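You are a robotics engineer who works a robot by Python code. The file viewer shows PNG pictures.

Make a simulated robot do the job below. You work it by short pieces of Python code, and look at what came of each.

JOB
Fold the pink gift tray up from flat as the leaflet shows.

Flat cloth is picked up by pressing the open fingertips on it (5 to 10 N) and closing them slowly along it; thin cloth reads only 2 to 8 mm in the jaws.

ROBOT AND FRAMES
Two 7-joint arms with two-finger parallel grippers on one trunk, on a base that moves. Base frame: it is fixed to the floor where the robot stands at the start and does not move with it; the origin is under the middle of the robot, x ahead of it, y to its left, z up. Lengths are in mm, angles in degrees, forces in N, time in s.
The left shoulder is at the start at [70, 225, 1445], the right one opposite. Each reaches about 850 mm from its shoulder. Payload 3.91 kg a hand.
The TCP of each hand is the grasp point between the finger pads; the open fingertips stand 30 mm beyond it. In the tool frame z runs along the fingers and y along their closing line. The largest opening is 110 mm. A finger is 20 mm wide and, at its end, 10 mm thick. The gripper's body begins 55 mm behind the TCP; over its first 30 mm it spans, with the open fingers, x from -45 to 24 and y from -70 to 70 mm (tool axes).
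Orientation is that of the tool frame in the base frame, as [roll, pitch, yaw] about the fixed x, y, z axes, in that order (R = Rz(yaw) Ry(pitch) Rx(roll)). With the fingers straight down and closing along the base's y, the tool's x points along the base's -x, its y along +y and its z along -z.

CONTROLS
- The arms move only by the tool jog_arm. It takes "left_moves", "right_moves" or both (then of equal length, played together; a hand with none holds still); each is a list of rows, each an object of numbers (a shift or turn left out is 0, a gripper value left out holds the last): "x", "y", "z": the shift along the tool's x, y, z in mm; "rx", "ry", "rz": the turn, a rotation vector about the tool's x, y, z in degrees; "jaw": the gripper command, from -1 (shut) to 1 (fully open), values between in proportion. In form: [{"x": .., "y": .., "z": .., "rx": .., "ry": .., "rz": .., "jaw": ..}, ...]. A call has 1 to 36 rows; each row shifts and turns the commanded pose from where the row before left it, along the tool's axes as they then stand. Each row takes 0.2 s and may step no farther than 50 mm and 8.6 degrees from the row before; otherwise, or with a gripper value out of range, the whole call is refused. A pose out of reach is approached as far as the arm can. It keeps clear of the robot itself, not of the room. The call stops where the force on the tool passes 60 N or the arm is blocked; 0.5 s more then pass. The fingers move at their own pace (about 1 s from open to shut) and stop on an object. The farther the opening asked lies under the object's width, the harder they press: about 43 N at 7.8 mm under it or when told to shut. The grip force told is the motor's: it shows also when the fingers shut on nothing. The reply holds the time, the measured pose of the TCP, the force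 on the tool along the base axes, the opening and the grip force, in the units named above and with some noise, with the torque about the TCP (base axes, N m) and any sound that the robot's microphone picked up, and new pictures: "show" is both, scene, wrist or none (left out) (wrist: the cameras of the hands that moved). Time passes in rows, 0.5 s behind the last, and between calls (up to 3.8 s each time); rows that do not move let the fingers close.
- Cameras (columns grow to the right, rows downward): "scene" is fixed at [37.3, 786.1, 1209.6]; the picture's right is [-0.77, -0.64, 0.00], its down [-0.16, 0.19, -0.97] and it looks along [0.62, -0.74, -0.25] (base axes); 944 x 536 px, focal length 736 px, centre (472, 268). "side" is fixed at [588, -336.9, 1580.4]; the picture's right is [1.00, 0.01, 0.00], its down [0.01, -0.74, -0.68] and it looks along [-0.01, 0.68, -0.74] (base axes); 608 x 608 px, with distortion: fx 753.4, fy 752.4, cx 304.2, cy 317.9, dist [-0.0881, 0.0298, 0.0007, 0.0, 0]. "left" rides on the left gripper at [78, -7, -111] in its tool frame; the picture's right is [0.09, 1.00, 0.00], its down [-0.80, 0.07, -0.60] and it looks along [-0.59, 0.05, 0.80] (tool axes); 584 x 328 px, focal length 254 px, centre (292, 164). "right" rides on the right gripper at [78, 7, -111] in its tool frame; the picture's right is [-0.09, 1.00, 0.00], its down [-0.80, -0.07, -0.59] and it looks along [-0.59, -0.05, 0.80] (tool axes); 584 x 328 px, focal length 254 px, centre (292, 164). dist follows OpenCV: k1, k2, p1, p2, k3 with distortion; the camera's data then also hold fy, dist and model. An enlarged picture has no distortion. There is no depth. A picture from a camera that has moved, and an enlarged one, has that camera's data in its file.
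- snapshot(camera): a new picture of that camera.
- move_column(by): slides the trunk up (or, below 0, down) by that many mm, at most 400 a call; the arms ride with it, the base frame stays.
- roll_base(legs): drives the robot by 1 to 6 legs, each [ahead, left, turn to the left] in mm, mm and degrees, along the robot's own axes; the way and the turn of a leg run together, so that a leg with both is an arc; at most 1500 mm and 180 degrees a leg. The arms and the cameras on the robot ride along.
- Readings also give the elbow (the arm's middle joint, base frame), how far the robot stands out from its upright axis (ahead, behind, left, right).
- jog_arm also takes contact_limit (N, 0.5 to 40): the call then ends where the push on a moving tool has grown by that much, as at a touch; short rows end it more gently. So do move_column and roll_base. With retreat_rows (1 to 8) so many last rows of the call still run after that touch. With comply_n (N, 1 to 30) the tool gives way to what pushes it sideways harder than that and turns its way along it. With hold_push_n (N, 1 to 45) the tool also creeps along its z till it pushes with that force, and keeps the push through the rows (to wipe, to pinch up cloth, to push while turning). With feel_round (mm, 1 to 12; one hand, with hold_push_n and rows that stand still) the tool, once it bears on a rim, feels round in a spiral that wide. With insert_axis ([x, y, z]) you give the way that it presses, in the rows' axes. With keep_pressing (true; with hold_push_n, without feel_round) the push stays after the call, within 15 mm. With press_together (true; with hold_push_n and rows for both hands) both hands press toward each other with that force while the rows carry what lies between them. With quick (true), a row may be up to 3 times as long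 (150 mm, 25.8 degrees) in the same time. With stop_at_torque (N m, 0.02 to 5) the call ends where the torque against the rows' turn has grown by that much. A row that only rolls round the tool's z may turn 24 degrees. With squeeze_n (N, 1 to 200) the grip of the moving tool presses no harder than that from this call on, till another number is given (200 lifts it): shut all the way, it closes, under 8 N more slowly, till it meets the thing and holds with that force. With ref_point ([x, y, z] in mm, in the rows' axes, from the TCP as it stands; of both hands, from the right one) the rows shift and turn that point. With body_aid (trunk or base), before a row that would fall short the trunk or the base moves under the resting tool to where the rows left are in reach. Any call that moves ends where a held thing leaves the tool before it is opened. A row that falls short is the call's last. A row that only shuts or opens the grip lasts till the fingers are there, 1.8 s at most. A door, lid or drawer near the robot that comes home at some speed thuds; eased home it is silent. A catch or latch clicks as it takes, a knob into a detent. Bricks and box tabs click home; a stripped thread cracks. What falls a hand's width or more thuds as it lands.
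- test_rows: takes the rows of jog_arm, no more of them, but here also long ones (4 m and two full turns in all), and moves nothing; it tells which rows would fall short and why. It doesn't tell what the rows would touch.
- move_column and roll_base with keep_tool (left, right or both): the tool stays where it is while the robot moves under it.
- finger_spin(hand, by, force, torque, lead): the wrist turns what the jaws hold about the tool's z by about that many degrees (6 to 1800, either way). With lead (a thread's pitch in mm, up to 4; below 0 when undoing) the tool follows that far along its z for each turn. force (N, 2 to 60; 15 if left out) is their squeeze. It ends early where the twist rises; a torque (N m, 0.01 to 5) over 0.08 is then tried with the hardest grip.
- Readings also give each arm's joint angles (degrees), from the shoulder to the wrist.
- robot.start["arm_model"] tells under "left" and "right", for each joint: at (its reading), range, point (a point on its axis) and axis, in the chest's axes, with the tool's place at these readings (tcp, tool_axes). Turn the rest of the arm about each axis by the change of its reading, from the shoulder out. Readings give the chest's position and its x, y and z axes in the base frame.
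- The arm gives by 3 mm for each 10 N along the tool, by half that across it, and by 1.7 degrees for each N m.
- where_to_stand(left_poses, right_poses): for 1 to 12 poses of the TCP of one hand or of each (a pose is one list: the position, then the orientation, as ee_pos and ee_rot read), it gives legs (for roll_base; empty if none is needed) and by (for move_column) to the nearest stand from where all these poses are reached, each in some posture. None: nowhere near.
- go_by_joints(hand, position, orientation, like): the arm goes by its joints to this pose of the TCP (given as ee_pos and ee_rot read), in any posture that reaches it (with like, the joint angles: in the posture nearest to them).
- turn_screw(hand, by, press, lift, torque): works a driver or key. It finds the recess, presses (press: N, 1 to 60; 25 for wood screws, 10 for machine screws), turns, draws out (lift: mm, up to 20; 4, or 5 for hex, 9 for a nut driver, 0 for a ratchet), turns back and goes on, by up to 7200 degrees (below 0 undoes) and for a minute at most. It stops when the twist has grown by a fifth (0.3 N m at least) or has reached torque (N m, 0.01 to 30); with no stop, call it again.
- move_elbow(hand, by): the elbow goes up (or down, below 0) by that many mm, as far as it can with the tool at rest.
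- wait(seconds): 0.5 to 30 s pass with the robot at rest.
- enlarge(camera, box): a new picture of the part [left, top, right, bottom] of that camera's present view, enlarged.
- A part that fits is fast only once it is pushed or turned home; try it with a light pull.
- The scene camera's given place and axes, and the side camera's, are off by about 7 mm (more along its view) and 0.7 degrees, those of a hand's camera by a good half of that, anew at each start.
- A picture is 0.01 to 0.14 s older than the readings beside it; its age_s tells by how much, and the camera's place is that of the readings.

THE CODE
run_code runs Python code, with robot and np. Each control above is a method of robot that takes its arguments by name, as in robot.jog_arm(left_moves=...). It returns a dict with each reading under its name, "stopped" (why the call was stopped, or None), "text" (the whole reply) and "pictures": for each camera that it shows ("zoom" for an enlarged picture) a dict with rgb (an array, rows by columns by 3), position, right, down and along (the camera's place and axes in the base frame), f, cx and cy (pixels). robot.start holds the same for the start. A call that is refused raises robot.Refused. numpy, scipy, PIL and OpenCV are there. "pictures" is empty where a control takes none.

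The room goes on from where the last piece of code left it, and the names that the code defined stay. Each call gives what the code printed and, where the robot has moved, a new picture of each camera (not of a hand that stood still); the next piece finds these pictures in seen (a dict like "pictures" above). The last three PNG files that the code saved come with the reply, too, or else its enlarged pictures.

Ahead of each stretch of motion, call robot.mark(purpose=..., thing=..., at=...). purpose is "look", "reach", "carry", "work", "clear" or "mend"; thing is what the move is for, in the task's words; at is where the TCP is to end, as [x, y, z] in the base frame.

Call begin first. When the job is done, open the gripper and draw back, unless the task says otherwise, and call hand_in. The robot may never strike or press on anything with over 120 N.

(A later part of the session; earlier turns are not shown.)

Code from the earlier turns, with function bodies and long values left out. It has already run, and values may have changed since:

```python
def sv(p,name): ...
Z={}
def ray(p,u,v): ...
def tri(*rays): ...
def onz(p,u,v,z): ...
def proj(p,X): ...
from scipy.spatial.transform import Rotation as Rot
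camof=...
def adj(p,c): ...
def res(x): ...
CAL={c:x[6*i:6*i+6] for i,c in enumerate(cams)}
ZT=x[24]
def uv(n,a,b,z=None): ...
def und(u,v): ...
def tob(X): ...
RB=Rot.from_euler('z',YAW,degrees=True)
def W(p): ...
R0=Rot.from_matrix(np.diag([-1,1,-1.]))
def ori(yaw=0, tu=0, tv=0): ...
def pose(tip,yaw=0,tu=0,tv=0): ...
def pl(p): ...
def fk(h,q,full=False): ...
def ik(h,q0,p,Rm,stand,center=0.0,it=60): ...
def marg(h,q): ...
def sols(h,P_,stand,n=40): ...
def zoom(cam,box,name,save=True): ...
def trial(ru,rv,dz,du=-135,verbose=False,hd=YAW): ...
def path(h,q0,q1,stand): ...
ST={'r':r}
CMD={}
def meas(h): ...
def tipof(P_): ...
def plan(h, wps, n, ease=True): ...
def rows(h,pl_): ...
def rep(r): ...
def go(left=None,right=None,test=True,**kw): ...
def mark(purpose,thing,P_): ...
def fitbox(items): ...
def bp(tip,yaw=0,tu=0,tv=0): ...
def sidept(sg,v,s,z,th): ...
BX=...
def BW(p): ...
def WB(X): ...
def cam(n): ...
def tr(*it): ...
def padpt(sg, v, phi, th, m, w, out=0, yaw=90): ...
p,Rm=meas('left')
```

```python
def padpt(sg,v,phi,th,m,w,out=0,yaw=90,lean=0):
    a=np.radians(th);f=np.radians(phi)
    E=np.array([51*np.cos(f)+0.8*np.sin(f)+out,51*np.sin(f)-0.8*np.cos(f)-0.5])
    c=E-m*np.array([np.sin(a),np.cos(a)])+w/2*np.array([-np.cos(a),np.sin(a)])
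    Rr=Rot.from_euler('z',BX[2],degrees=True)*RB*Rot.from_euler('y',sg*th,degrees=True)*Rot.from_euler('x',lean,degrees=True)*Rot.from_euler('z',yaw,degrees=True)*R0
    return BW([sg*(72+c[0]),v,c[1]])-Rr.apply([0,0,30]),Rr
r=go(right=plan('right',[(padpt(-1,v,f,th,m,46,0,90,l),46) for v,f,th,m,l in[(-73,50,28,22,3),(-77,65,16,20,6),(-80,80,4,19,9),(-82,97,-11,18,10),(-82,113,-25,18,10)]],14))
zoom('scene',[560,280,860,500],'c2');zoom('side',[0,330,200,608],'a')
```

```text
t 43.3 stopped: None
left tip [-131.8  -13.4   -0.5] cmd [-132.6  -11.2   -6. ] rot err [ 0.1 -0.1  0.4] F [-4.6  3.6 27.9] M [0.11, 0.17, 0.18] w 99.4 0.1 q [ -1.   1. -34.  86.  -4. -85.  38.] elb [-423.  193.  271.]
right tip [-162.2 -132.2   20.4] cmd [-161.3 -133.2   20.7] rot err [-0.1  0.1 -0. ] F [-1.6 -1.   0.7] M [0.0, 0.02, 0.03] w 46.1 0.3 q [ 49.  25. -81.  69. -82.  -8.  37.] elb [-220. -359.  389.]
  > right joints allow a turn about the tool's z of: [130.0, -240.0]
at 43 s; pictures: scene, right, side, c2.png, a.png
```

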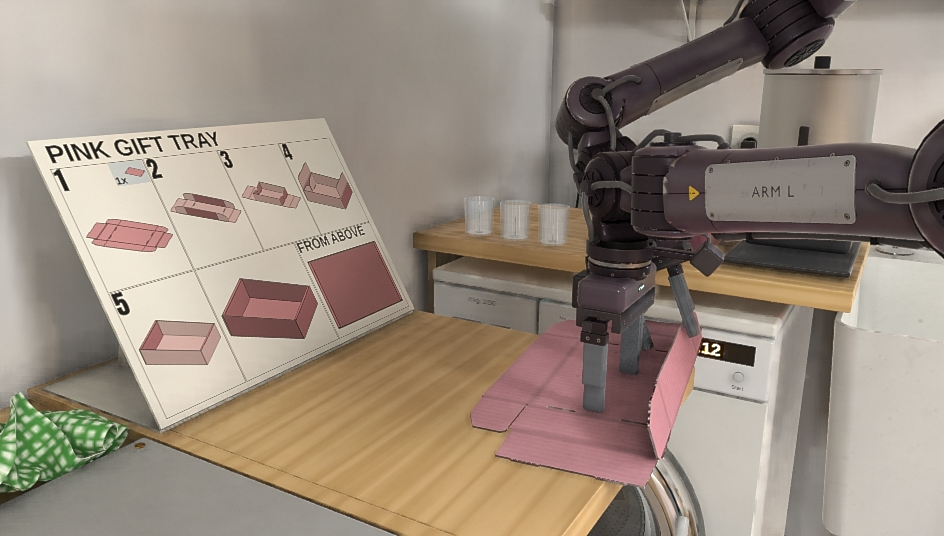

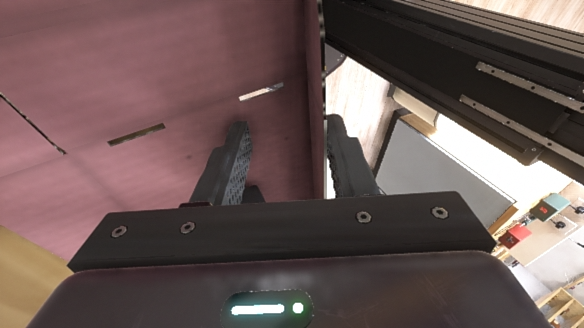

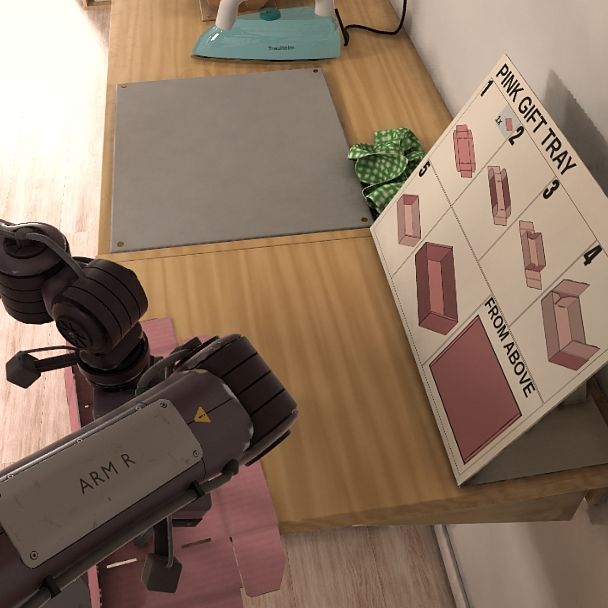

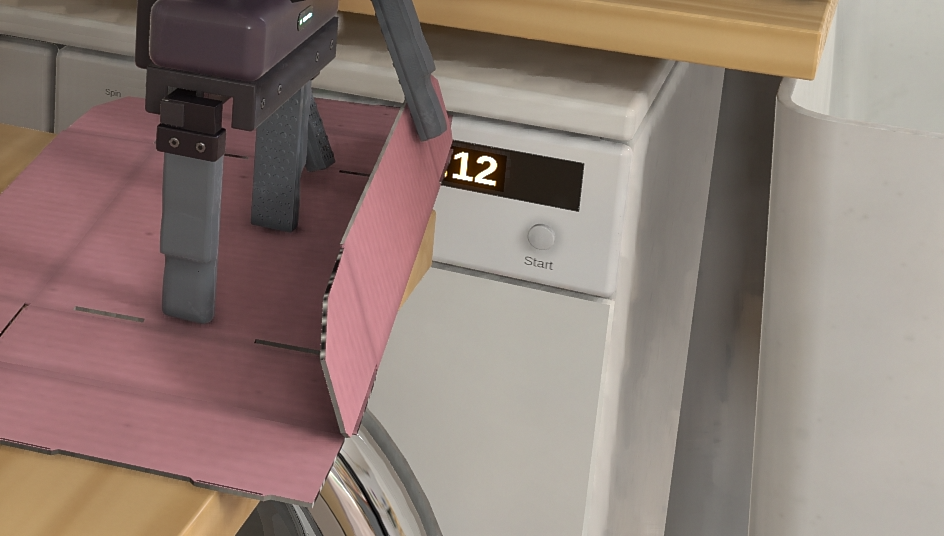

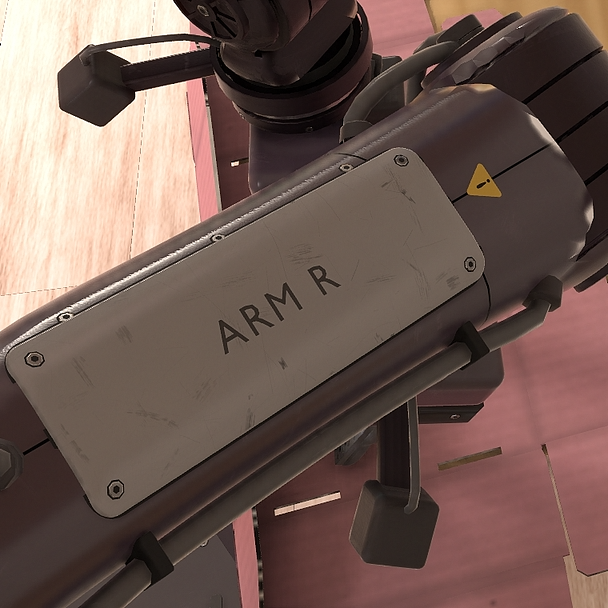

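```python
def sidecorner(su,sv_,phi,r_=51): return np.array([su*(72+r_*np.cos(np.radians(phi))),sv_*103.7,-0.6+r_*np.sin(np.radians(phi))])
def fit1(fn,n,a,b,lo=-20,hi=200):
    xs=np.arange(lo,hi,.25);e=np.array([np.linalg.norm(proj(cam(n),BW(fn(x)))-[a,b]) for x in xs]);return float(xs[e.argmin()]),round(float(e.min()),1)
print(fit1(lambda f:sidecorner(-1,1,f),'c2',342,245),proj(cam('c2'),BW([-72,103.7,0])))
mark('clear','near long wall of the tray',padpt(-1,-84,72,-10,5,46,0,90,10))
r=go(right=plan('right',[(padpt(-1,-83,95,-18,14,46,0,90,10),46),(padpt(-1,-84,72,-10,6,46,0,90,10),46)],6))
zoom('scene',[560,280,860,500],'c2')
```

```text
(109.5, 3.8) [378.5 368.5]
t 45.6 stopped: None
left tip [-131.6  -13.6   -0.5] cmd [-132.6  -11.2   -6. ] rot err [ 0.1 -0.1  0.4] F [-4.6  2.  28.7] M [0.15, 0.16, 0.19] w 99.4 0.2 q [ -1.   1. -34.  86.  -4. -85.  38.] elb [-422.  189.  273.]
right tip [-189.6 -138.3   37.5] cmd [-188.3 -137.7   37.9] rot err [0.1 0.4 0.2] F [-0.8  0.4  0.8] M [-0.01, 0.02, 0.0] w 46.0 0.7 q [ 50.  40. -88.  98. -68. -18.  46.] elb [-246. -429.  417.]
  > right joints allow a turn about the tool's z of: [130.0, -240.0]
at 46 s; pictures: scene, right, side, c2.png
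```

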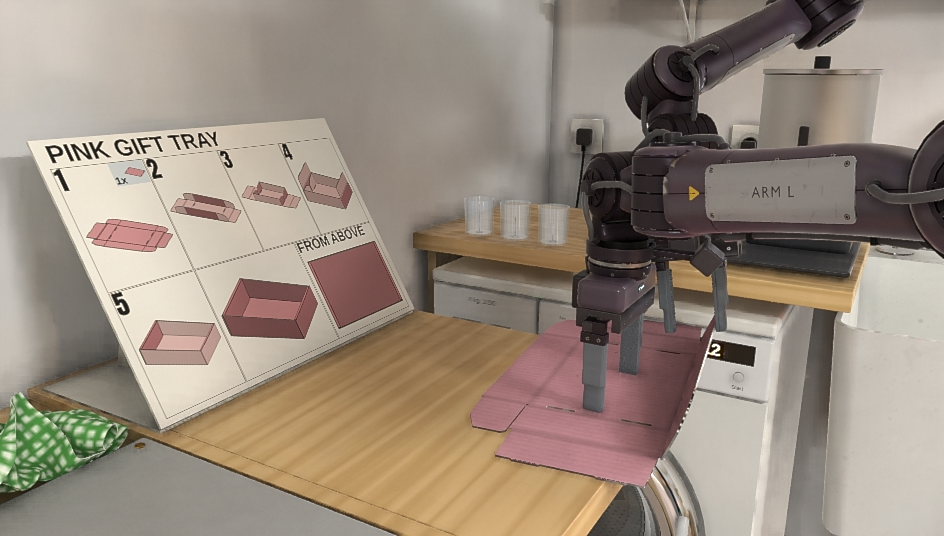

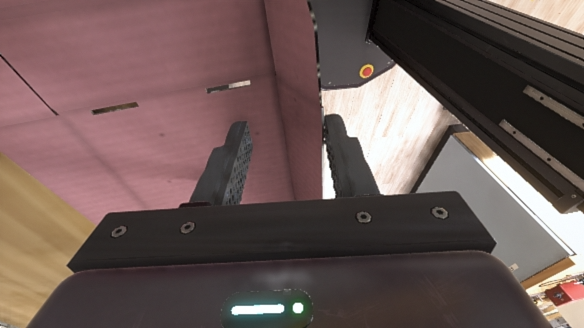

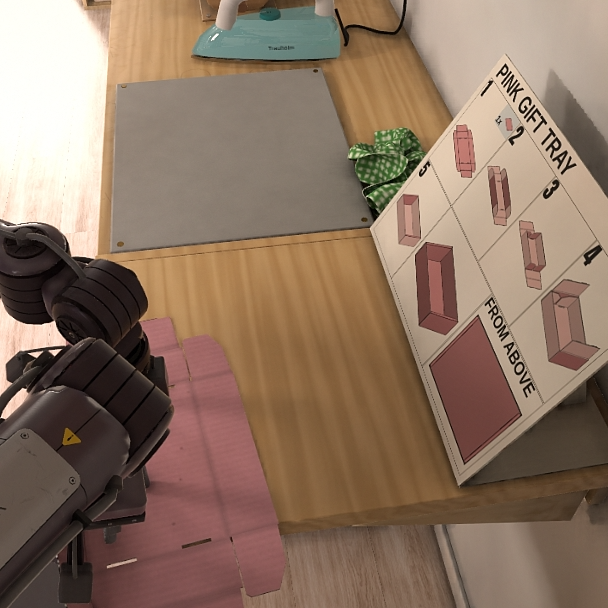

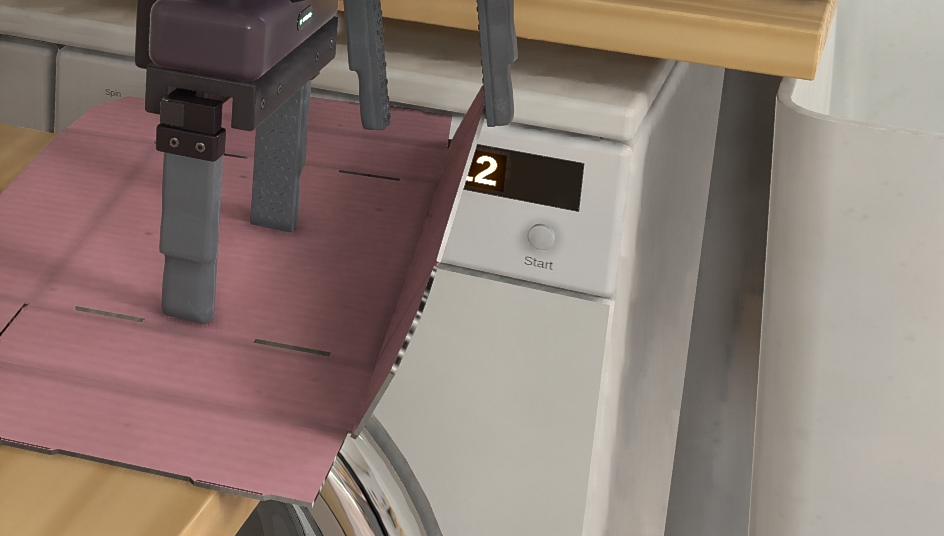

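```python
print(fit1(lambda f:sidecorner(-1,1,f),'c2',438,264))
rep(robot.wait(seconds=1.0))
zoom('right',[290,90,390,190],'b');zoom('scene',[680,295,760,345],'c3')
```

```text
(68.75, 1.9)
t 46.6 stopped: None
left tip [-131.5  -13.6   -0.5] cmd [-132.6  -11.2   -6. ] rot err [ 0.1 -0.1  0.4] F [-4.5  3.2 29. ] M [0.17, 0.14, 0.19] w 99.4 0.0 q [ -1.   1. -34.  86.  -4. -85.  38.] elb [-422.  189.  273.]
right tip [-189.3 -138.7   37.5] cmd [-188.3 -137.7   37.9] rot err [0.  0.2 0.1] F [-0.6  0.   0.6] M [0.05, 0.04, -0.01] w 46.0 0.9 q [ 50.  40. -88.  98. -68. -18.  46.] elb [-246. -429.  417.]
at 47 s; pictures: scene, side, b.png, c3.png
```

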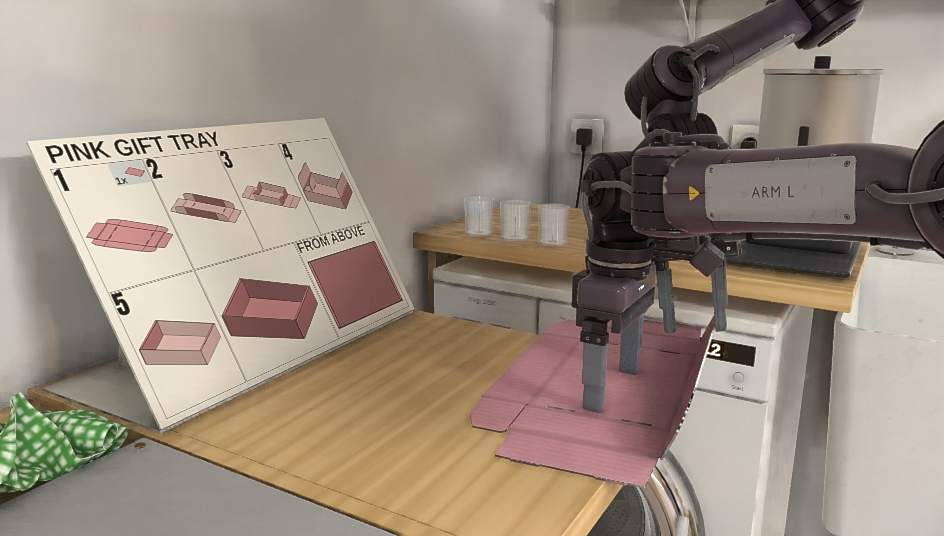

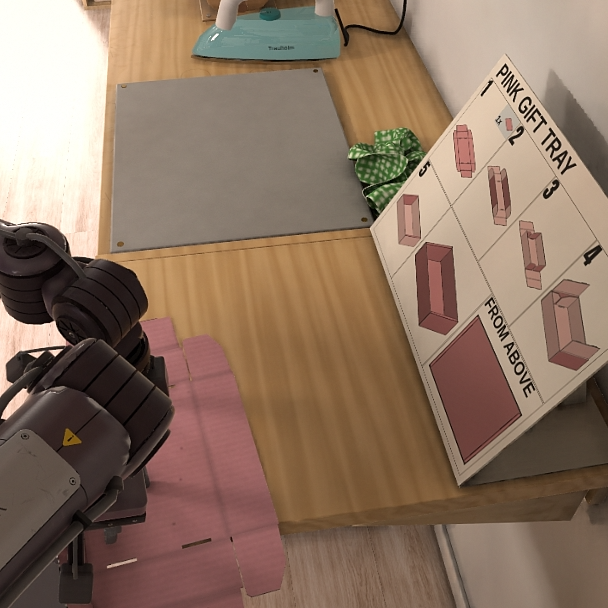

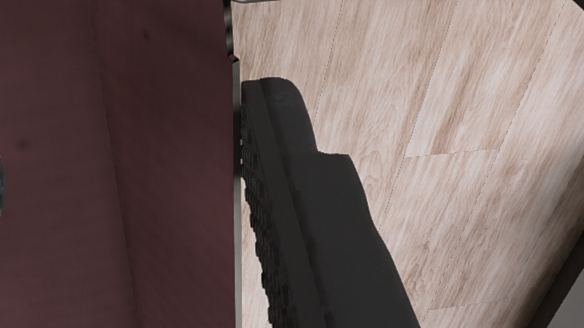

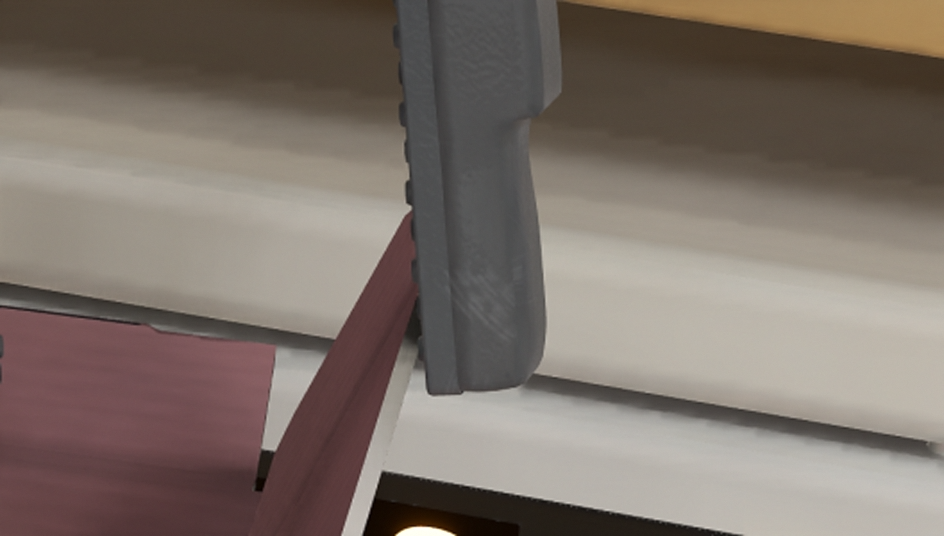

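```python
r=go(right=plan('right',[(padpt(-1,-84,60,-4,6,46,0,90,10),46),(padpt(-1,-84,50,0,6,46,0,90,10),46)],4))
zoom('scene',[560,280,860,500],'c2');zoom('right',[260,90,390,190],'b')
```

```text
t 47.9 stopped: None
left tip [-131.5  -13.6   -0.5] cmd [-132.6  -11.2   -6. ] rot err [ 0.1 -0.1  0.4] F [-5.5  3.1 29.9] M [0.11, 0.16, 0.21] w 99.4 0.0 q [ -1.   1. -34.  86.  -4. -85.  38.] elb [-422.  189.  273.]
right tip [-204.3 -140.9   31.2] cmd [-203.7 -139.1   32.1] rot err [-0.3 -0.   0.1] F [ 0.2 -0.1  0.1] M [0.03, 0.01, 0.02] w 45.7 0.1 q [ 46.  46. -91. 108. -56. -31.  43.] elb [-278. -457.  417.]
  > right joints allow a turn about the tool's z of: [140.0, -240.0]
at 48 s; pictures: scene, right, side, c2.png, b.png
```

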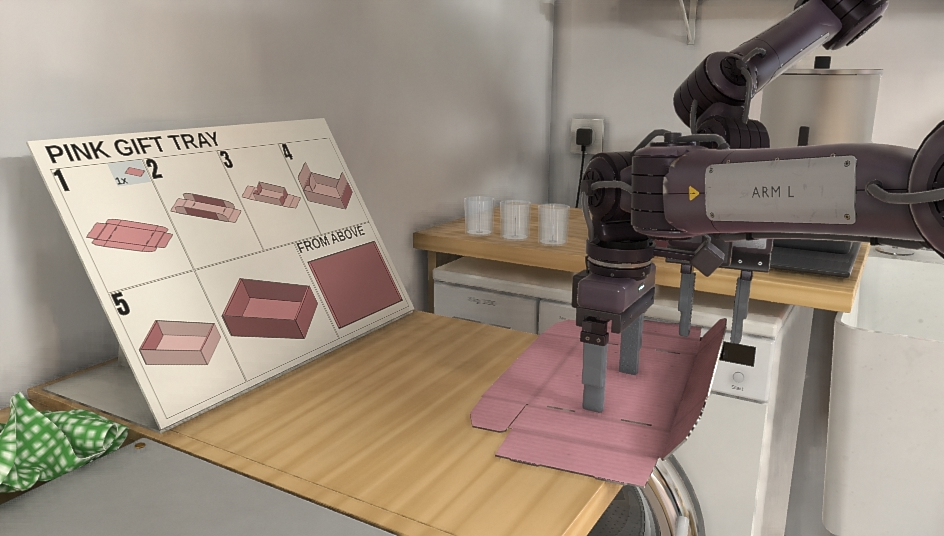

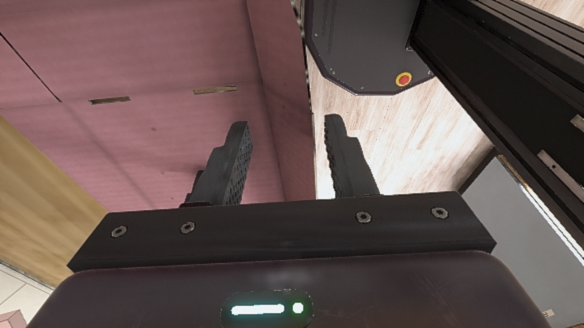

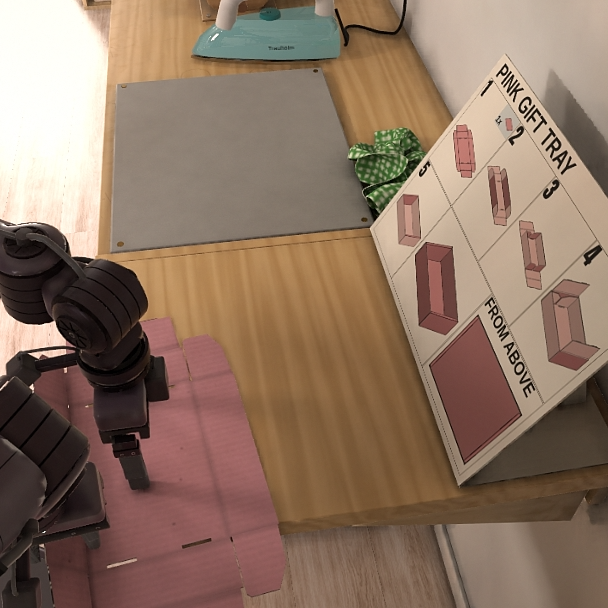

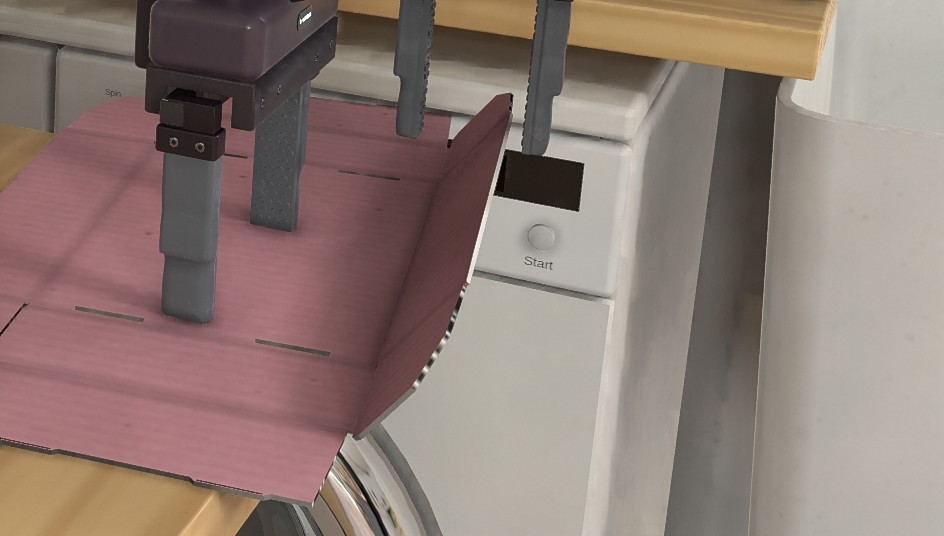

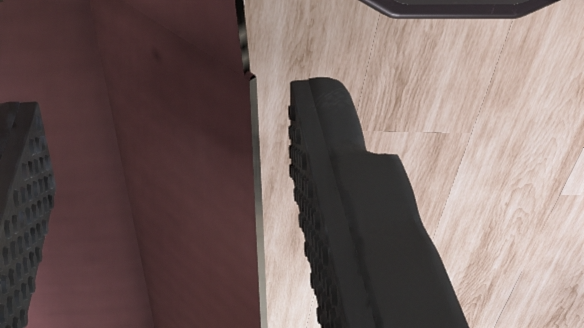

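```python
print(fit1(lambda f:sidecorner(-1,1,f),'c2',468,283))
def tippt(sg,v,phi,rad,th,w,yaw=90,lean=10):
    a=np.radians(th);f=np.radians(phi)
    c=np.array([rad*np.cos(f)+0.8*np.sin(f),rad*np.sin(f)-0.8*np.cos(f)-0.5+10*np.sin(np.radians(abs(lean)))])+w/2*np.array([-np.cos(a),np.sin(a)])
    Rr=Rot.from_euler('z',BX[2],degrees=True)*RB*Rot.from_euler('y',sg*th,degrees=True)*Rot.from_euler('x',lean,degrees=True)*Rot.from_euler('z',yaw,degrees=True)*R0
    return BW([sg*(72+c[0]),v,c[1]])-Rr.apply([0,0,30]),Rr
mark('work','near long wall of the tray',tippt(-1,-84,155,39,0,46))
r=go(right=plan('right',[(tippt(-1,-84,f,rd,0,46),46) for f,rd in[(50,41),(65,39),(80,39),(95,39),(110,39),(125,39),(140,39),(156,39)]],14,False),contact_limit=12)
zoom('scene',[560,280,860,500],'c2')
```

```text
(54.75, 3.0)
t 51.8 stopped: stopped in row 14 (right hand): the force on the tool changed by as much as was asked; the commanded pose now lies on the row's line, as far along as the tool got
left tip [-131.1  -12.9    0.8] cmd [-132.6  -11.2   -6. ] rot err [ 0.1 -0.2  0.5] F [-3.6  1.4 27.5] M [0.12, 0.17, 0.22] w 99.4 0.1 q [ -1.   1. -34.  86.  -4. -85.  38.] elb [-421.  190.  271.]
right tip [-139.3 -135.6   24.6] cmd [-139.3 -135.6   24.6] rot err [0. 0. 0.] F [-2.5 -0.7  3.9] M [0.0, 0.12, -0.04] w 46.0 0.9 q [ 49.  40. -88.  95. -60. -24.  39.] elb [-252. -427.  410.]
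  > right joints allow a turn about the tool's z of: [270.0, -240.0]
  > stopped in row 14 (right hand): the force on the tool changed by as much as was asked; the commanded pose now lies on the row's line, as far along as the tool got
at 52 s; pictures: scene, right, side, c2.png
```

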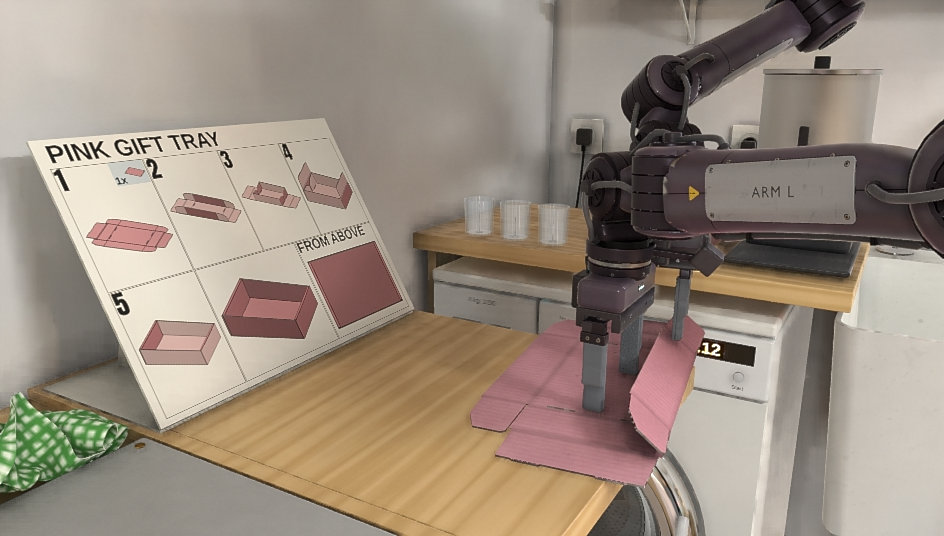

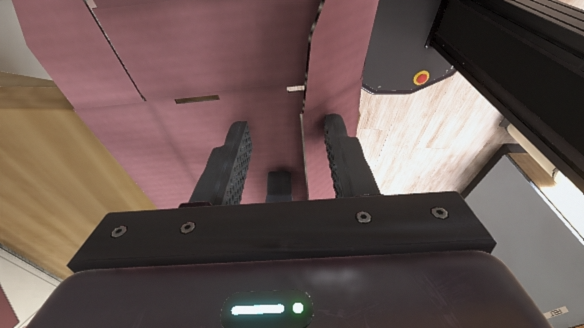

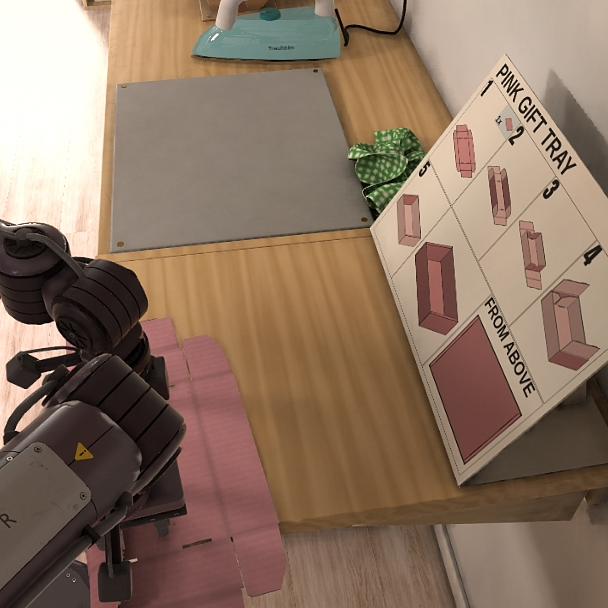

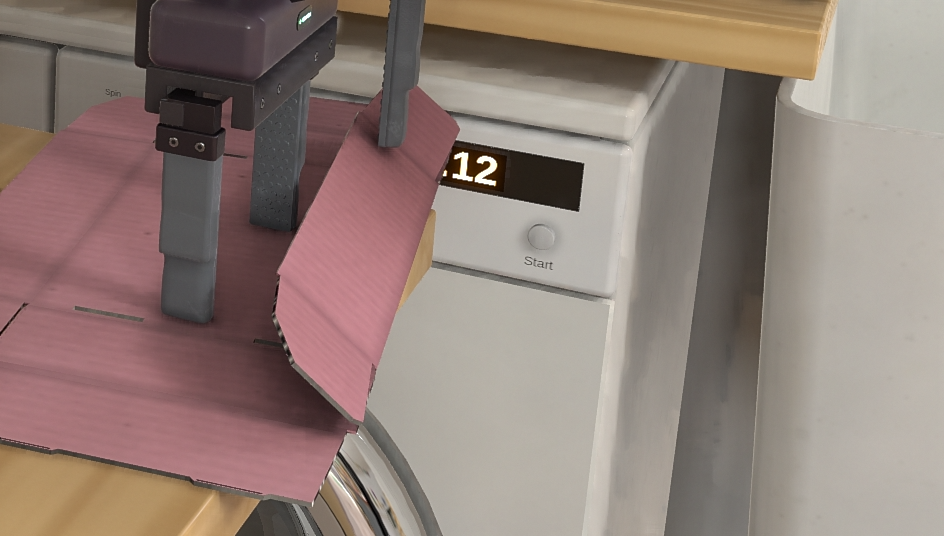

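```python
print(fit1(lambda f:sidecorner(-1,1,f),'c2',279,273))
mark('clear','near long wall of the tray',tippt(-1,-84,66,48,0,46))
r=go(right=plan('right',[(tippt(-1,-84,f,rd,0,46),46) for f,rd in[(125,40),(105,42),(85,45),(66,48)]],7))
zoom('scene',[560,280,860,500],'c2')
```

```text
(141.0, 4.6)
t 53.6 stopped: None
left tip [-131.   -12.9    0.8] cmd [-132.6  -11.2   -6. ] rot err [ 0.1 -0.2  0.5] F [-4.3  2.9 28.4] M [0.1, 0.18, 0.19] w 99.4 0.0 q [ -1.   1. -34.  86.  -4. -85.  38.] elb [-422.  194.  271.]
right tip [-191.2 -138.7   41. ] cmd [-190.7 -137.9   44.8] rot err [-0.1 -0.7 -0.3] F [-0.   0.8  0.7] M [-0.02, 0.01, 0.01] w 46.1 0.0 q [ 46.  46. -89. 108. -58. -31.  44.] elb [-275. -452.  419.]
  > right joints allow a turn about the tool's z of: [140.0, -240.0]
at 54 s; pictures: scene, right, side, c2.png
```

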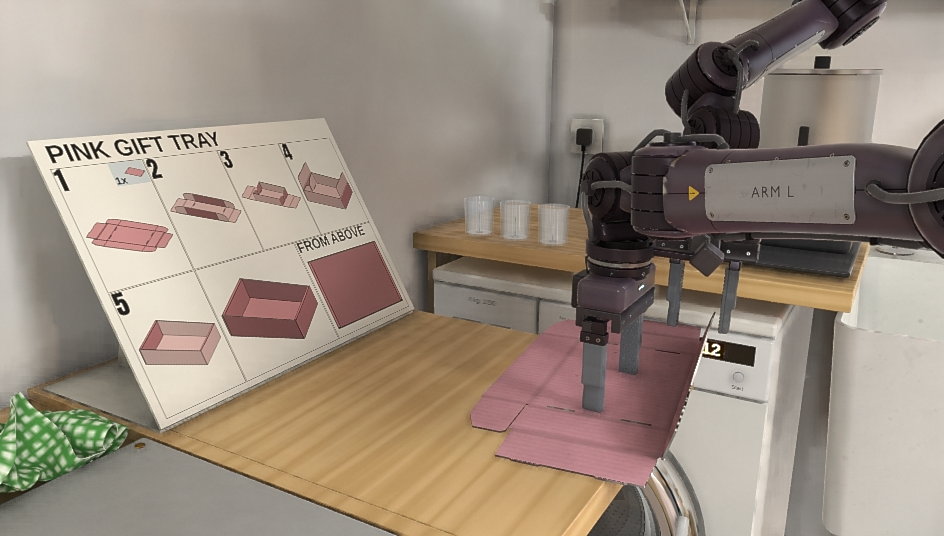

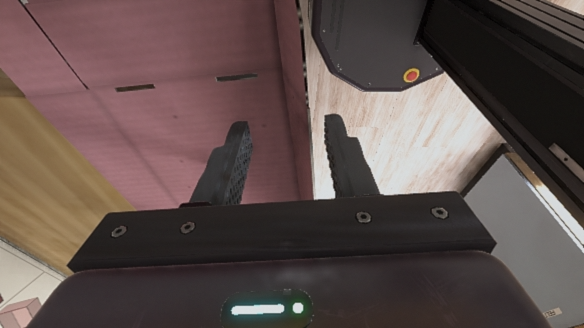

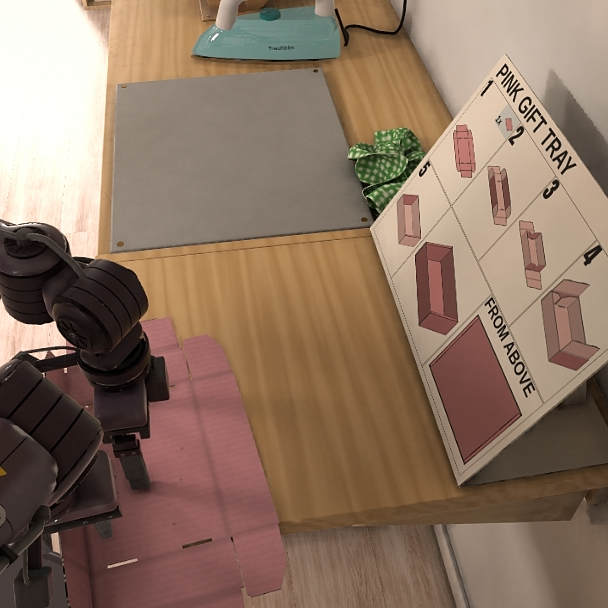

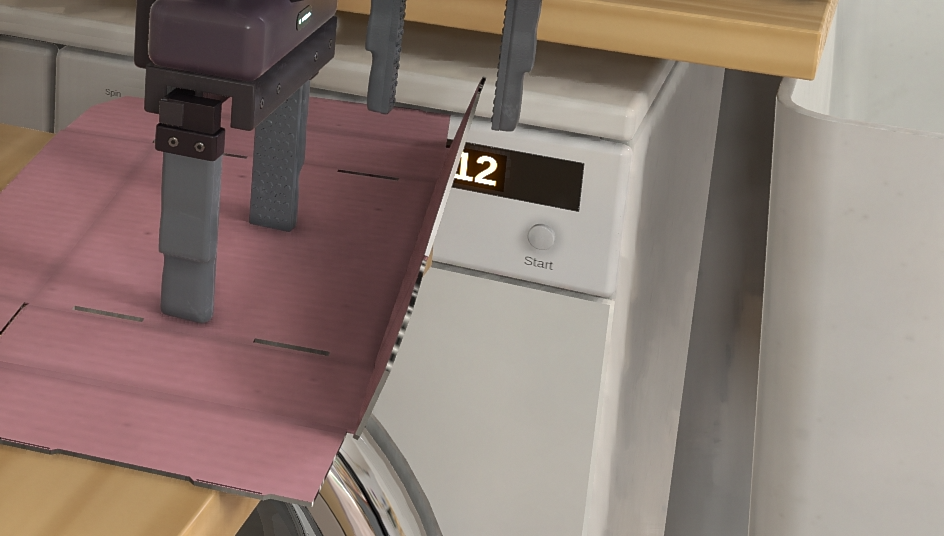

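```python
print(fit1(lambda f:sidecorner(-1,1,f),'c2',425,260))
CMD['right']=meas('right')
def standnow():
    r=ST['r'];x,y,hd=r['robot x, y, heading'];return (x+2,y-3,hd,r['chest position'][2]-1444.2)
wp=[(bp([-55,-86,62],90,0,-8),46,1.5),(bp([30,-108,55],90,10,-3),46),(padpt(1,-116.5,0,26,-12,46,3),46),(padpt(1,-116,0,26,17,46,1),46,2)]
pl_=plan('right',wp,18)
print(robot.test_rows(right_moves=rows('right',pl_))['text'])
for q,pts in sols('right',wp[-1][0],standnow()): print(q.round(),round(marg('right',q)),pts[3].round())
for q,pts in sols('right',wp[1][0],standnow()): print('mid',q.round(),round(marg('right',q)),pts[3].round())
```

```text
(74.25, 0.1)
right hand would fall short: row 12, 13, 14 (row 12: joint 3 at its end (1 is at the shoulder); short by 5.0 mm and 1.0 degrees; another posture of the arm reaches the last pose; with body_aid the robot looks for a place from which the rows are in reach)
[ 35.  -7.  -6.  32.  -6. -95. -79.] 16 [-248. -212.  341.]
[ 41.  -5.  -5.  22. -33. -90. -56.] 18 [-225. -225.  360.]
mid [   3.   -2.  -15.   89.   16. -103.  -95.] 12 [-401. -236.  273.]
mid [  70.   28. -104.   81.  -68.   -4.   48.] 16 [-181. -375.  472.]
mid [   2.   -7.   -4.   89.  -20. -103.  -71.] 12 [-404. -212.  275.]
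mid [   2.   -5.   -9.   90.   -3. -103.  -82.] 12 [-406. -224.  273.]
at 54 s; pictures: scene, side
```

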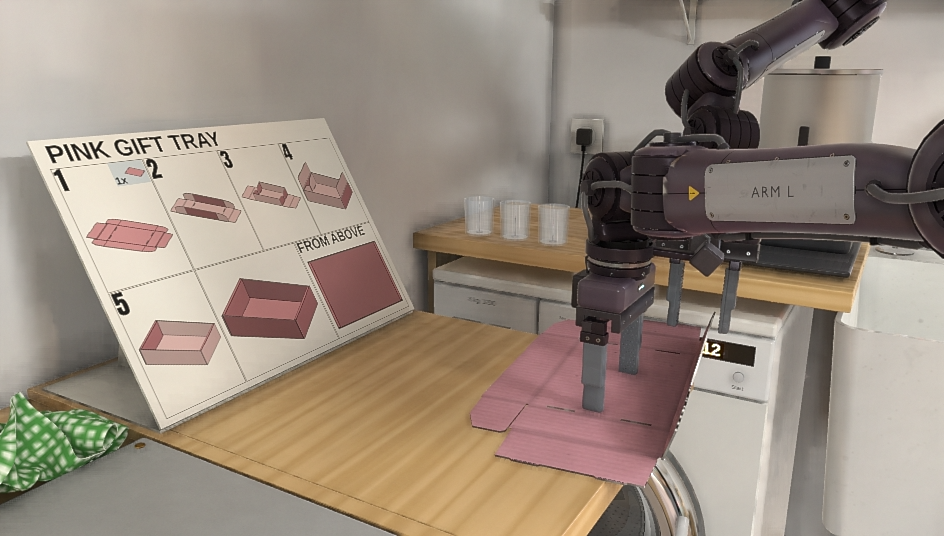

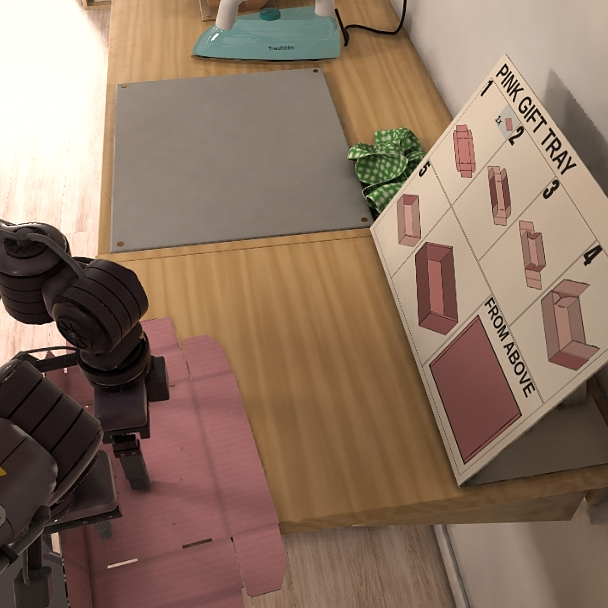

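```python
def selfmotion(h,q,P_,sgn,n=60):
    q=np.array(q,float);prev=None;st=standnow()
    for i in range(n):
        q,e,pts=ik(h,q,*P_,st,0,8)
        if i%4==0: print(q.round(),round(e,1),'elb',pts[3].round(),'w',pts[4].round())
        if e>3: break
        x,Rx,p_,ax=fk(h,q,True);J=np.vstack([np.cross(ax,x-p_).T/300,ax.T]);nv=np.linalg.svd(J)[2][-1]
        if prev is None: nv*=np.sign(nv[2])*sgn
        elif nv@prev<0: nv=-nv
        prev=nv;q=q+5*nv
selfmotion('right',ST['r']['right_joint angles'],CMD['right'],1,48)
```

```text
[ 46.  46. -89. 108. -58. -31.  44.] 0.0 elb [-276. -454.  416.] w [-162. -212.  317.]
[ 35.  45. -75. 107. -64. -35.  39.] 0.0 elb [-305. -452.  389.] w [-160. -218.  313.]
[ 24.  43. -61. 106. -69. -40.  34.] 0.0 elb [-335. -443.  362.] w [-160. -223.  307.]
[ 14.  38. -47. 105. -75. -46.  29.] 0.0 elb [-366. -425.  335.] w [-160. -229.  301.]
[  5.  31. -34. 104. -81. -53.  23.] 0.0 elb [-397. -397.  310.] w [-162. -236.  293.]
at 54 s; pictures: none, as the robot has not moved
```

```python
selfmotion('right',ST['r']['right_joint angles'],CMD['right'],-1,100)
st=standnow()
q0,e,_=ik('right',ST['r']['right_joint angles'],*bp([-55,-130,100],90,0,-8),st);print(q0,e)
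Pg=padpt(1,-125,0,22,-70,46,3)
q1,e,_=ik('right',[35,-5,-5,40,-40,-95,-50],*Pg,st);print(q1,e)
path('right',q0,q1,st)
```

```text
[ 46.  46. -89. 108. -58. -31.  44.] 0.0 elb [-276. -454.  416.] w [-162. -212.  317.]
[  57.   45. -103.  109.  -52.  -27.   49.] 0.0 elb [-249. -450.  445.] w [-163. -208.  320.]
[  68.   41. -116.  109.  -46.  -23.   54.] 0.0 elb [-221. -438.  475.] w [-165. -203.  323.]
[  78.   36. -129.  110.  -39.  -19.   60.] 0.0 elb [-194. -417.  508.] w [-168. -199.  326.]
[  87.   28. -141.  111.  -30.  -16.   67.] 0.0 elb [-170. -386.  540.] w [-171. -195.  328.]
[ 52.4  53.1 -84.2 114.7 -69.  -24.8  48.1] 1.632702903446565e-13
[  38.3   -7.3    5.2   41.2  -41.8 -105.5  -50.4] 6.355287432313019e-14
0.0 tip [-172. -182.  100.] w [-170. -213.  318.] el [-282. -481.  453.]
0.12 tip [ -47. -154.  130.] w [-105. -186.  340.] el [-261. -454.  434.]
0.25 tip [  55. -145.  174.] w [ -47. -168.  367.] el [-245. -424.  416.]
0.38 tip [ 129. -158.  212.] w [   3. -161.  392.] el [-234. -392.  399.]
0.5 tip [ 169. -185.  226.] w [  44. -164.  406.] el [-227. -358.  384.]
0.62 tip [ 177. -212.  211.] w [  77. -173.  403.] el [-223. -323.  372.]
0.75 tip [ 151. -223.  169.] w [  98. -180.  378.] el [-224. -288.  362.]
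0.88 tip [  94. -207.  116.] w [ 105. -176.  334.] el [-229. -252.  354.]
1.0 tip [  12. -161.   72.] w [  94. -153.  276.] el [-237. -217.  350.]
at 54 s; pictures: none, as the robot has not moved
```

```python
for th in (20,16,12):
    wp=[(bp([-55,-86,62],90,0,-8),46,1.5),(bp([30,-108,55],90,th/3,-3),46),(padpt(1,-116.5,0,th,-12,70,3),46),(padpt(1,-116,0,th,17,70,1),46,2)]
    pl_=plan('right',wp,18)
    print(th,robot.test_rows(right_moves=rows('right',pl_))['text'])
    for q,pts in sols('right',wp[-1][0],standnow(),30): print('   ',q.round(),round(marg('right',q)),pts[3].round())
```

```text
20 every row is in reach
    [ 27.  -5.  -4.  47. -32. -95. -57.] 18 [-283. -225.  314.]
    [ 24.  -6.  -9.  51.  -1. -96. -84.] 17 [-297. -217.  307.]
    [  66.   -5. -133.   25.  -66.   34.   34.] 14 [-171. -212.  437.]
    [ 38.  -1.  -9.  30. -62. -85. -27.] 22 [-237. -242.  347.]
    [ 68. -18. 135.  32.  59.  38. 150.] 5 [-173. -175.  452.]
16 every row is in reach
    [ 30.  -2.  -6.  43. -57. -88. -33.] 21 [-270. -242.  321.]
    [  62.    3. -105.   30.  -73.    6.   25.] 11 [-174. -250.  427.]
    [ 53.   3. -63.  23. -78. -32.   6.] 6 [-193. -253.  396.]
    [  24.   -9.  -15.   50.   41.  -92. -119.] 14 [-299. -201.  309.]
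    [ 21.  -6. -11.  56.   9. -94. -91.] 17 [-313. -217.  299.]
12 every row is in reach
    [ 61.  10. -99.  42. -70.  -3.  28.] 14 [-178. -285.  423.]
    [ 24.  -1.  -8.  52. -52. -87. -37.] 22 [-295. -245.  306.]
    [ 18.  -4.  -9.  60. -16. -91. -69.] 19 [-326. -229.  293.]
    [ 17.  -5. -12.  61.  10. -91. -92.] 18 [-329. -220.  292.]
    [ 47.   9. -58.  36. -77. -39.   9.] 7 [-210. -284.  376.]
    [ 54.  10. -79.  38. -75. -20.  18.] 9 [-193. -286.  399.]
at 54 s; pictures: scene, side
```

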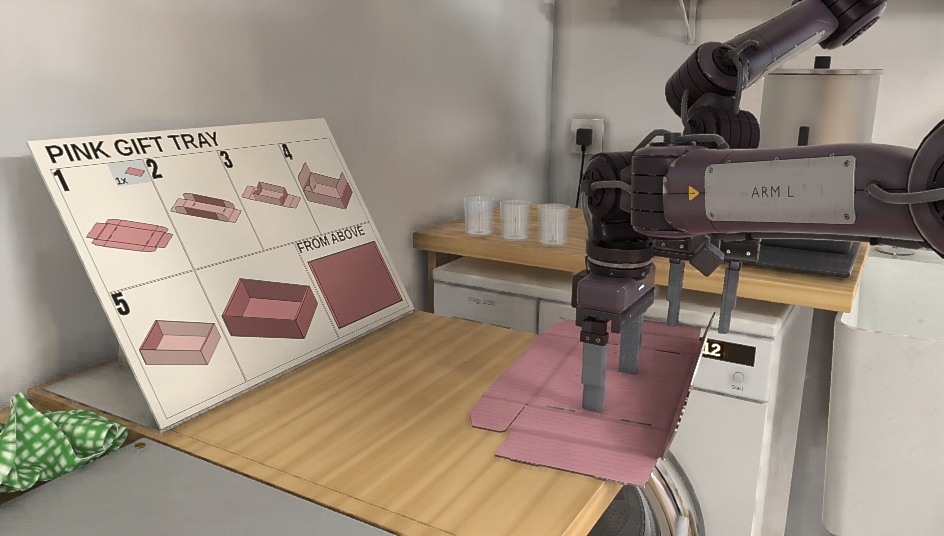

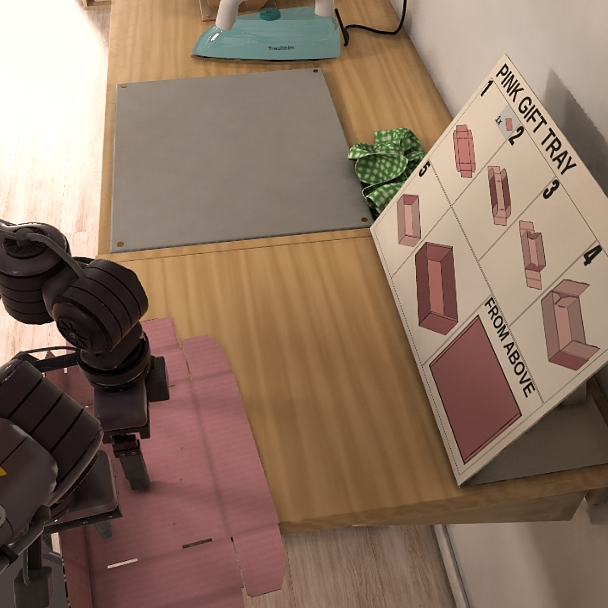

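```python
mark('reach','far long wall of the tray',padpt(1,-116,0,18,18,76,1))
r=go(right=plan('right',[(bp([-56,-86,62],90,0,-8),46,1.5),(bp([20,-108,55],90,6,-3),76),(padpt(1,-117,0,18,-8,76,3),76)],13))
zoom('right',[270,30,430,200],'b');zoom('side',[180,460,330,608],'a')
```

```text
t 57.2 stopped: None
left tip [-130.9  -13.     0.8] cmd [-132.6  -11.2   -6. ] rot err [ 0.1 -0.2  0.4] F [-4.2  1.9 28.1] M [0.11, 0.16, 0.24] w 99.4 0.1 q [ -1.   1. -34.  87.  -4. -85.  38.] elb [-424.  196.  271.]
right tip [ -25.4 -154.2   17.9] cmd [ -26.8 -156.2   18.1] rot err [ 0.1  0.  -0.4] F [ 0.  -0.4 -0.1] M [0.02, 0.01, 0.01] w 75.9 0.0 q [  66.    3. -106.   31.  -76.    9.   25.] elb [-165. -245.  442.]
  > right joints allow a turn about the tool's z of: [160.0, -230.0]
at 57 s; pictures: scene, right, side, b.png, a.png
```

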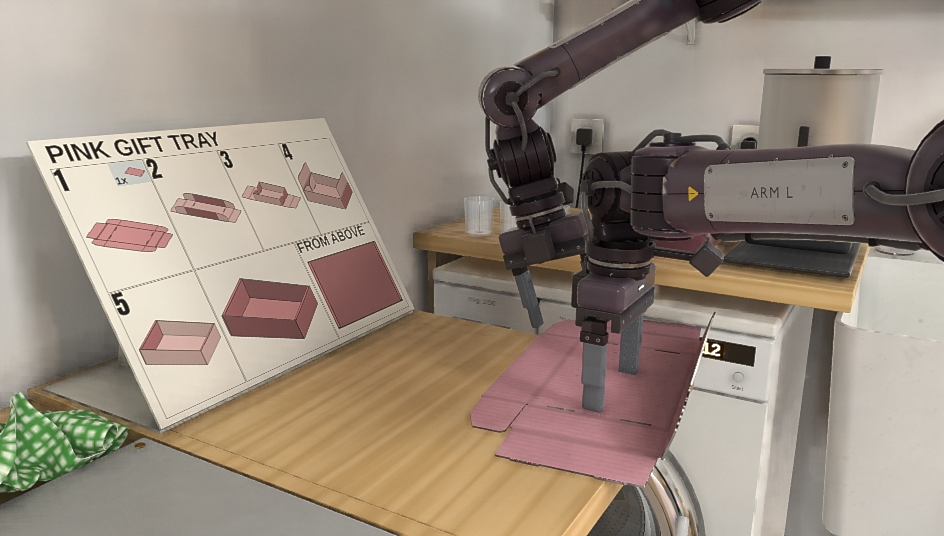

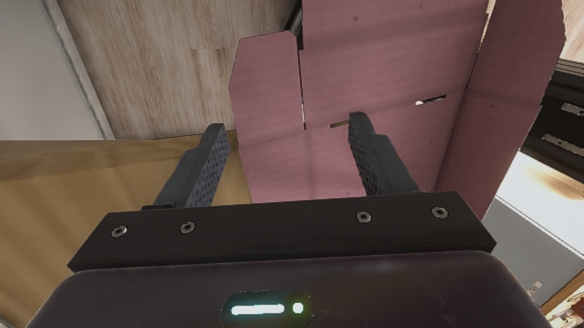

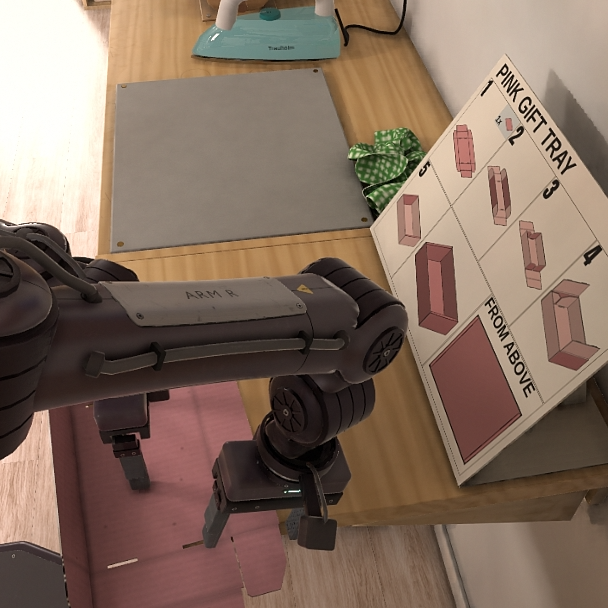

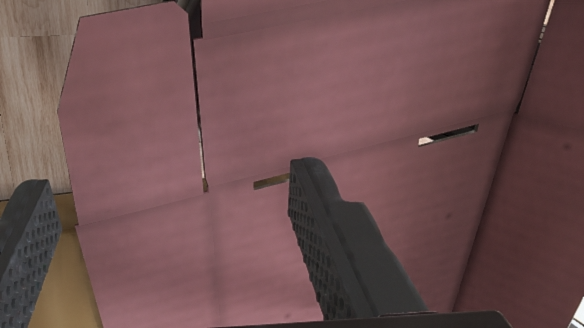

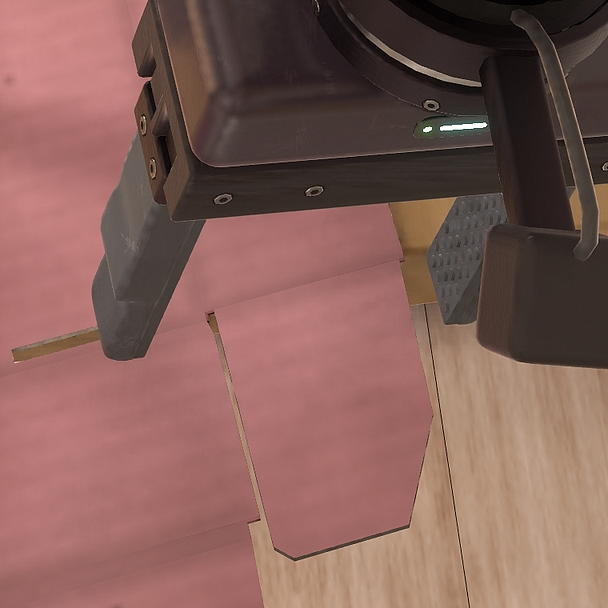

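```python
p,Rm=meas('right')
for x in (-10,10):
    X=p+Rm.apply([x,-38,30]);print(tob(X),proj(cam('a'),X))
print('seen',uv('a',427,257,ZT+6.2)[0],uv('a',443,323,ZT+6.2)[0],'edge',uv('a',415,256,ZT-1.4)[0],'corner',uv('a',403,261)[0],WB(uv('a',403,261)[1]),WB(uv('a',211,313)[1]))
print(WB(uv('b',76,226)[1]),WB(uv('b',206,191)[1]))
```

```text
[   9.8 -141.2    6.2] [416.1 255.1]
[  11.4 -161.1    6.1] [436.1 327. ]
seen [  12.4 -142.2] [  13.3 -160.4] edge [  10.  -137.5] corner [   6.7 -139. ] [ 127.2 -102.9    0. ] [  77.2 -103.6    0. ]
[ 129.1 -101.9    0. ] [  78.7 -103.4    0. ]
at 57 s; pictures: none, as the robot has not moved
```

```python
zoom('scene',[460,305,770,495],'c2');zoom('side',[60,440,300,608],'a2')
```

```text
at 57 s; pictures: c2.png, a2.png
```

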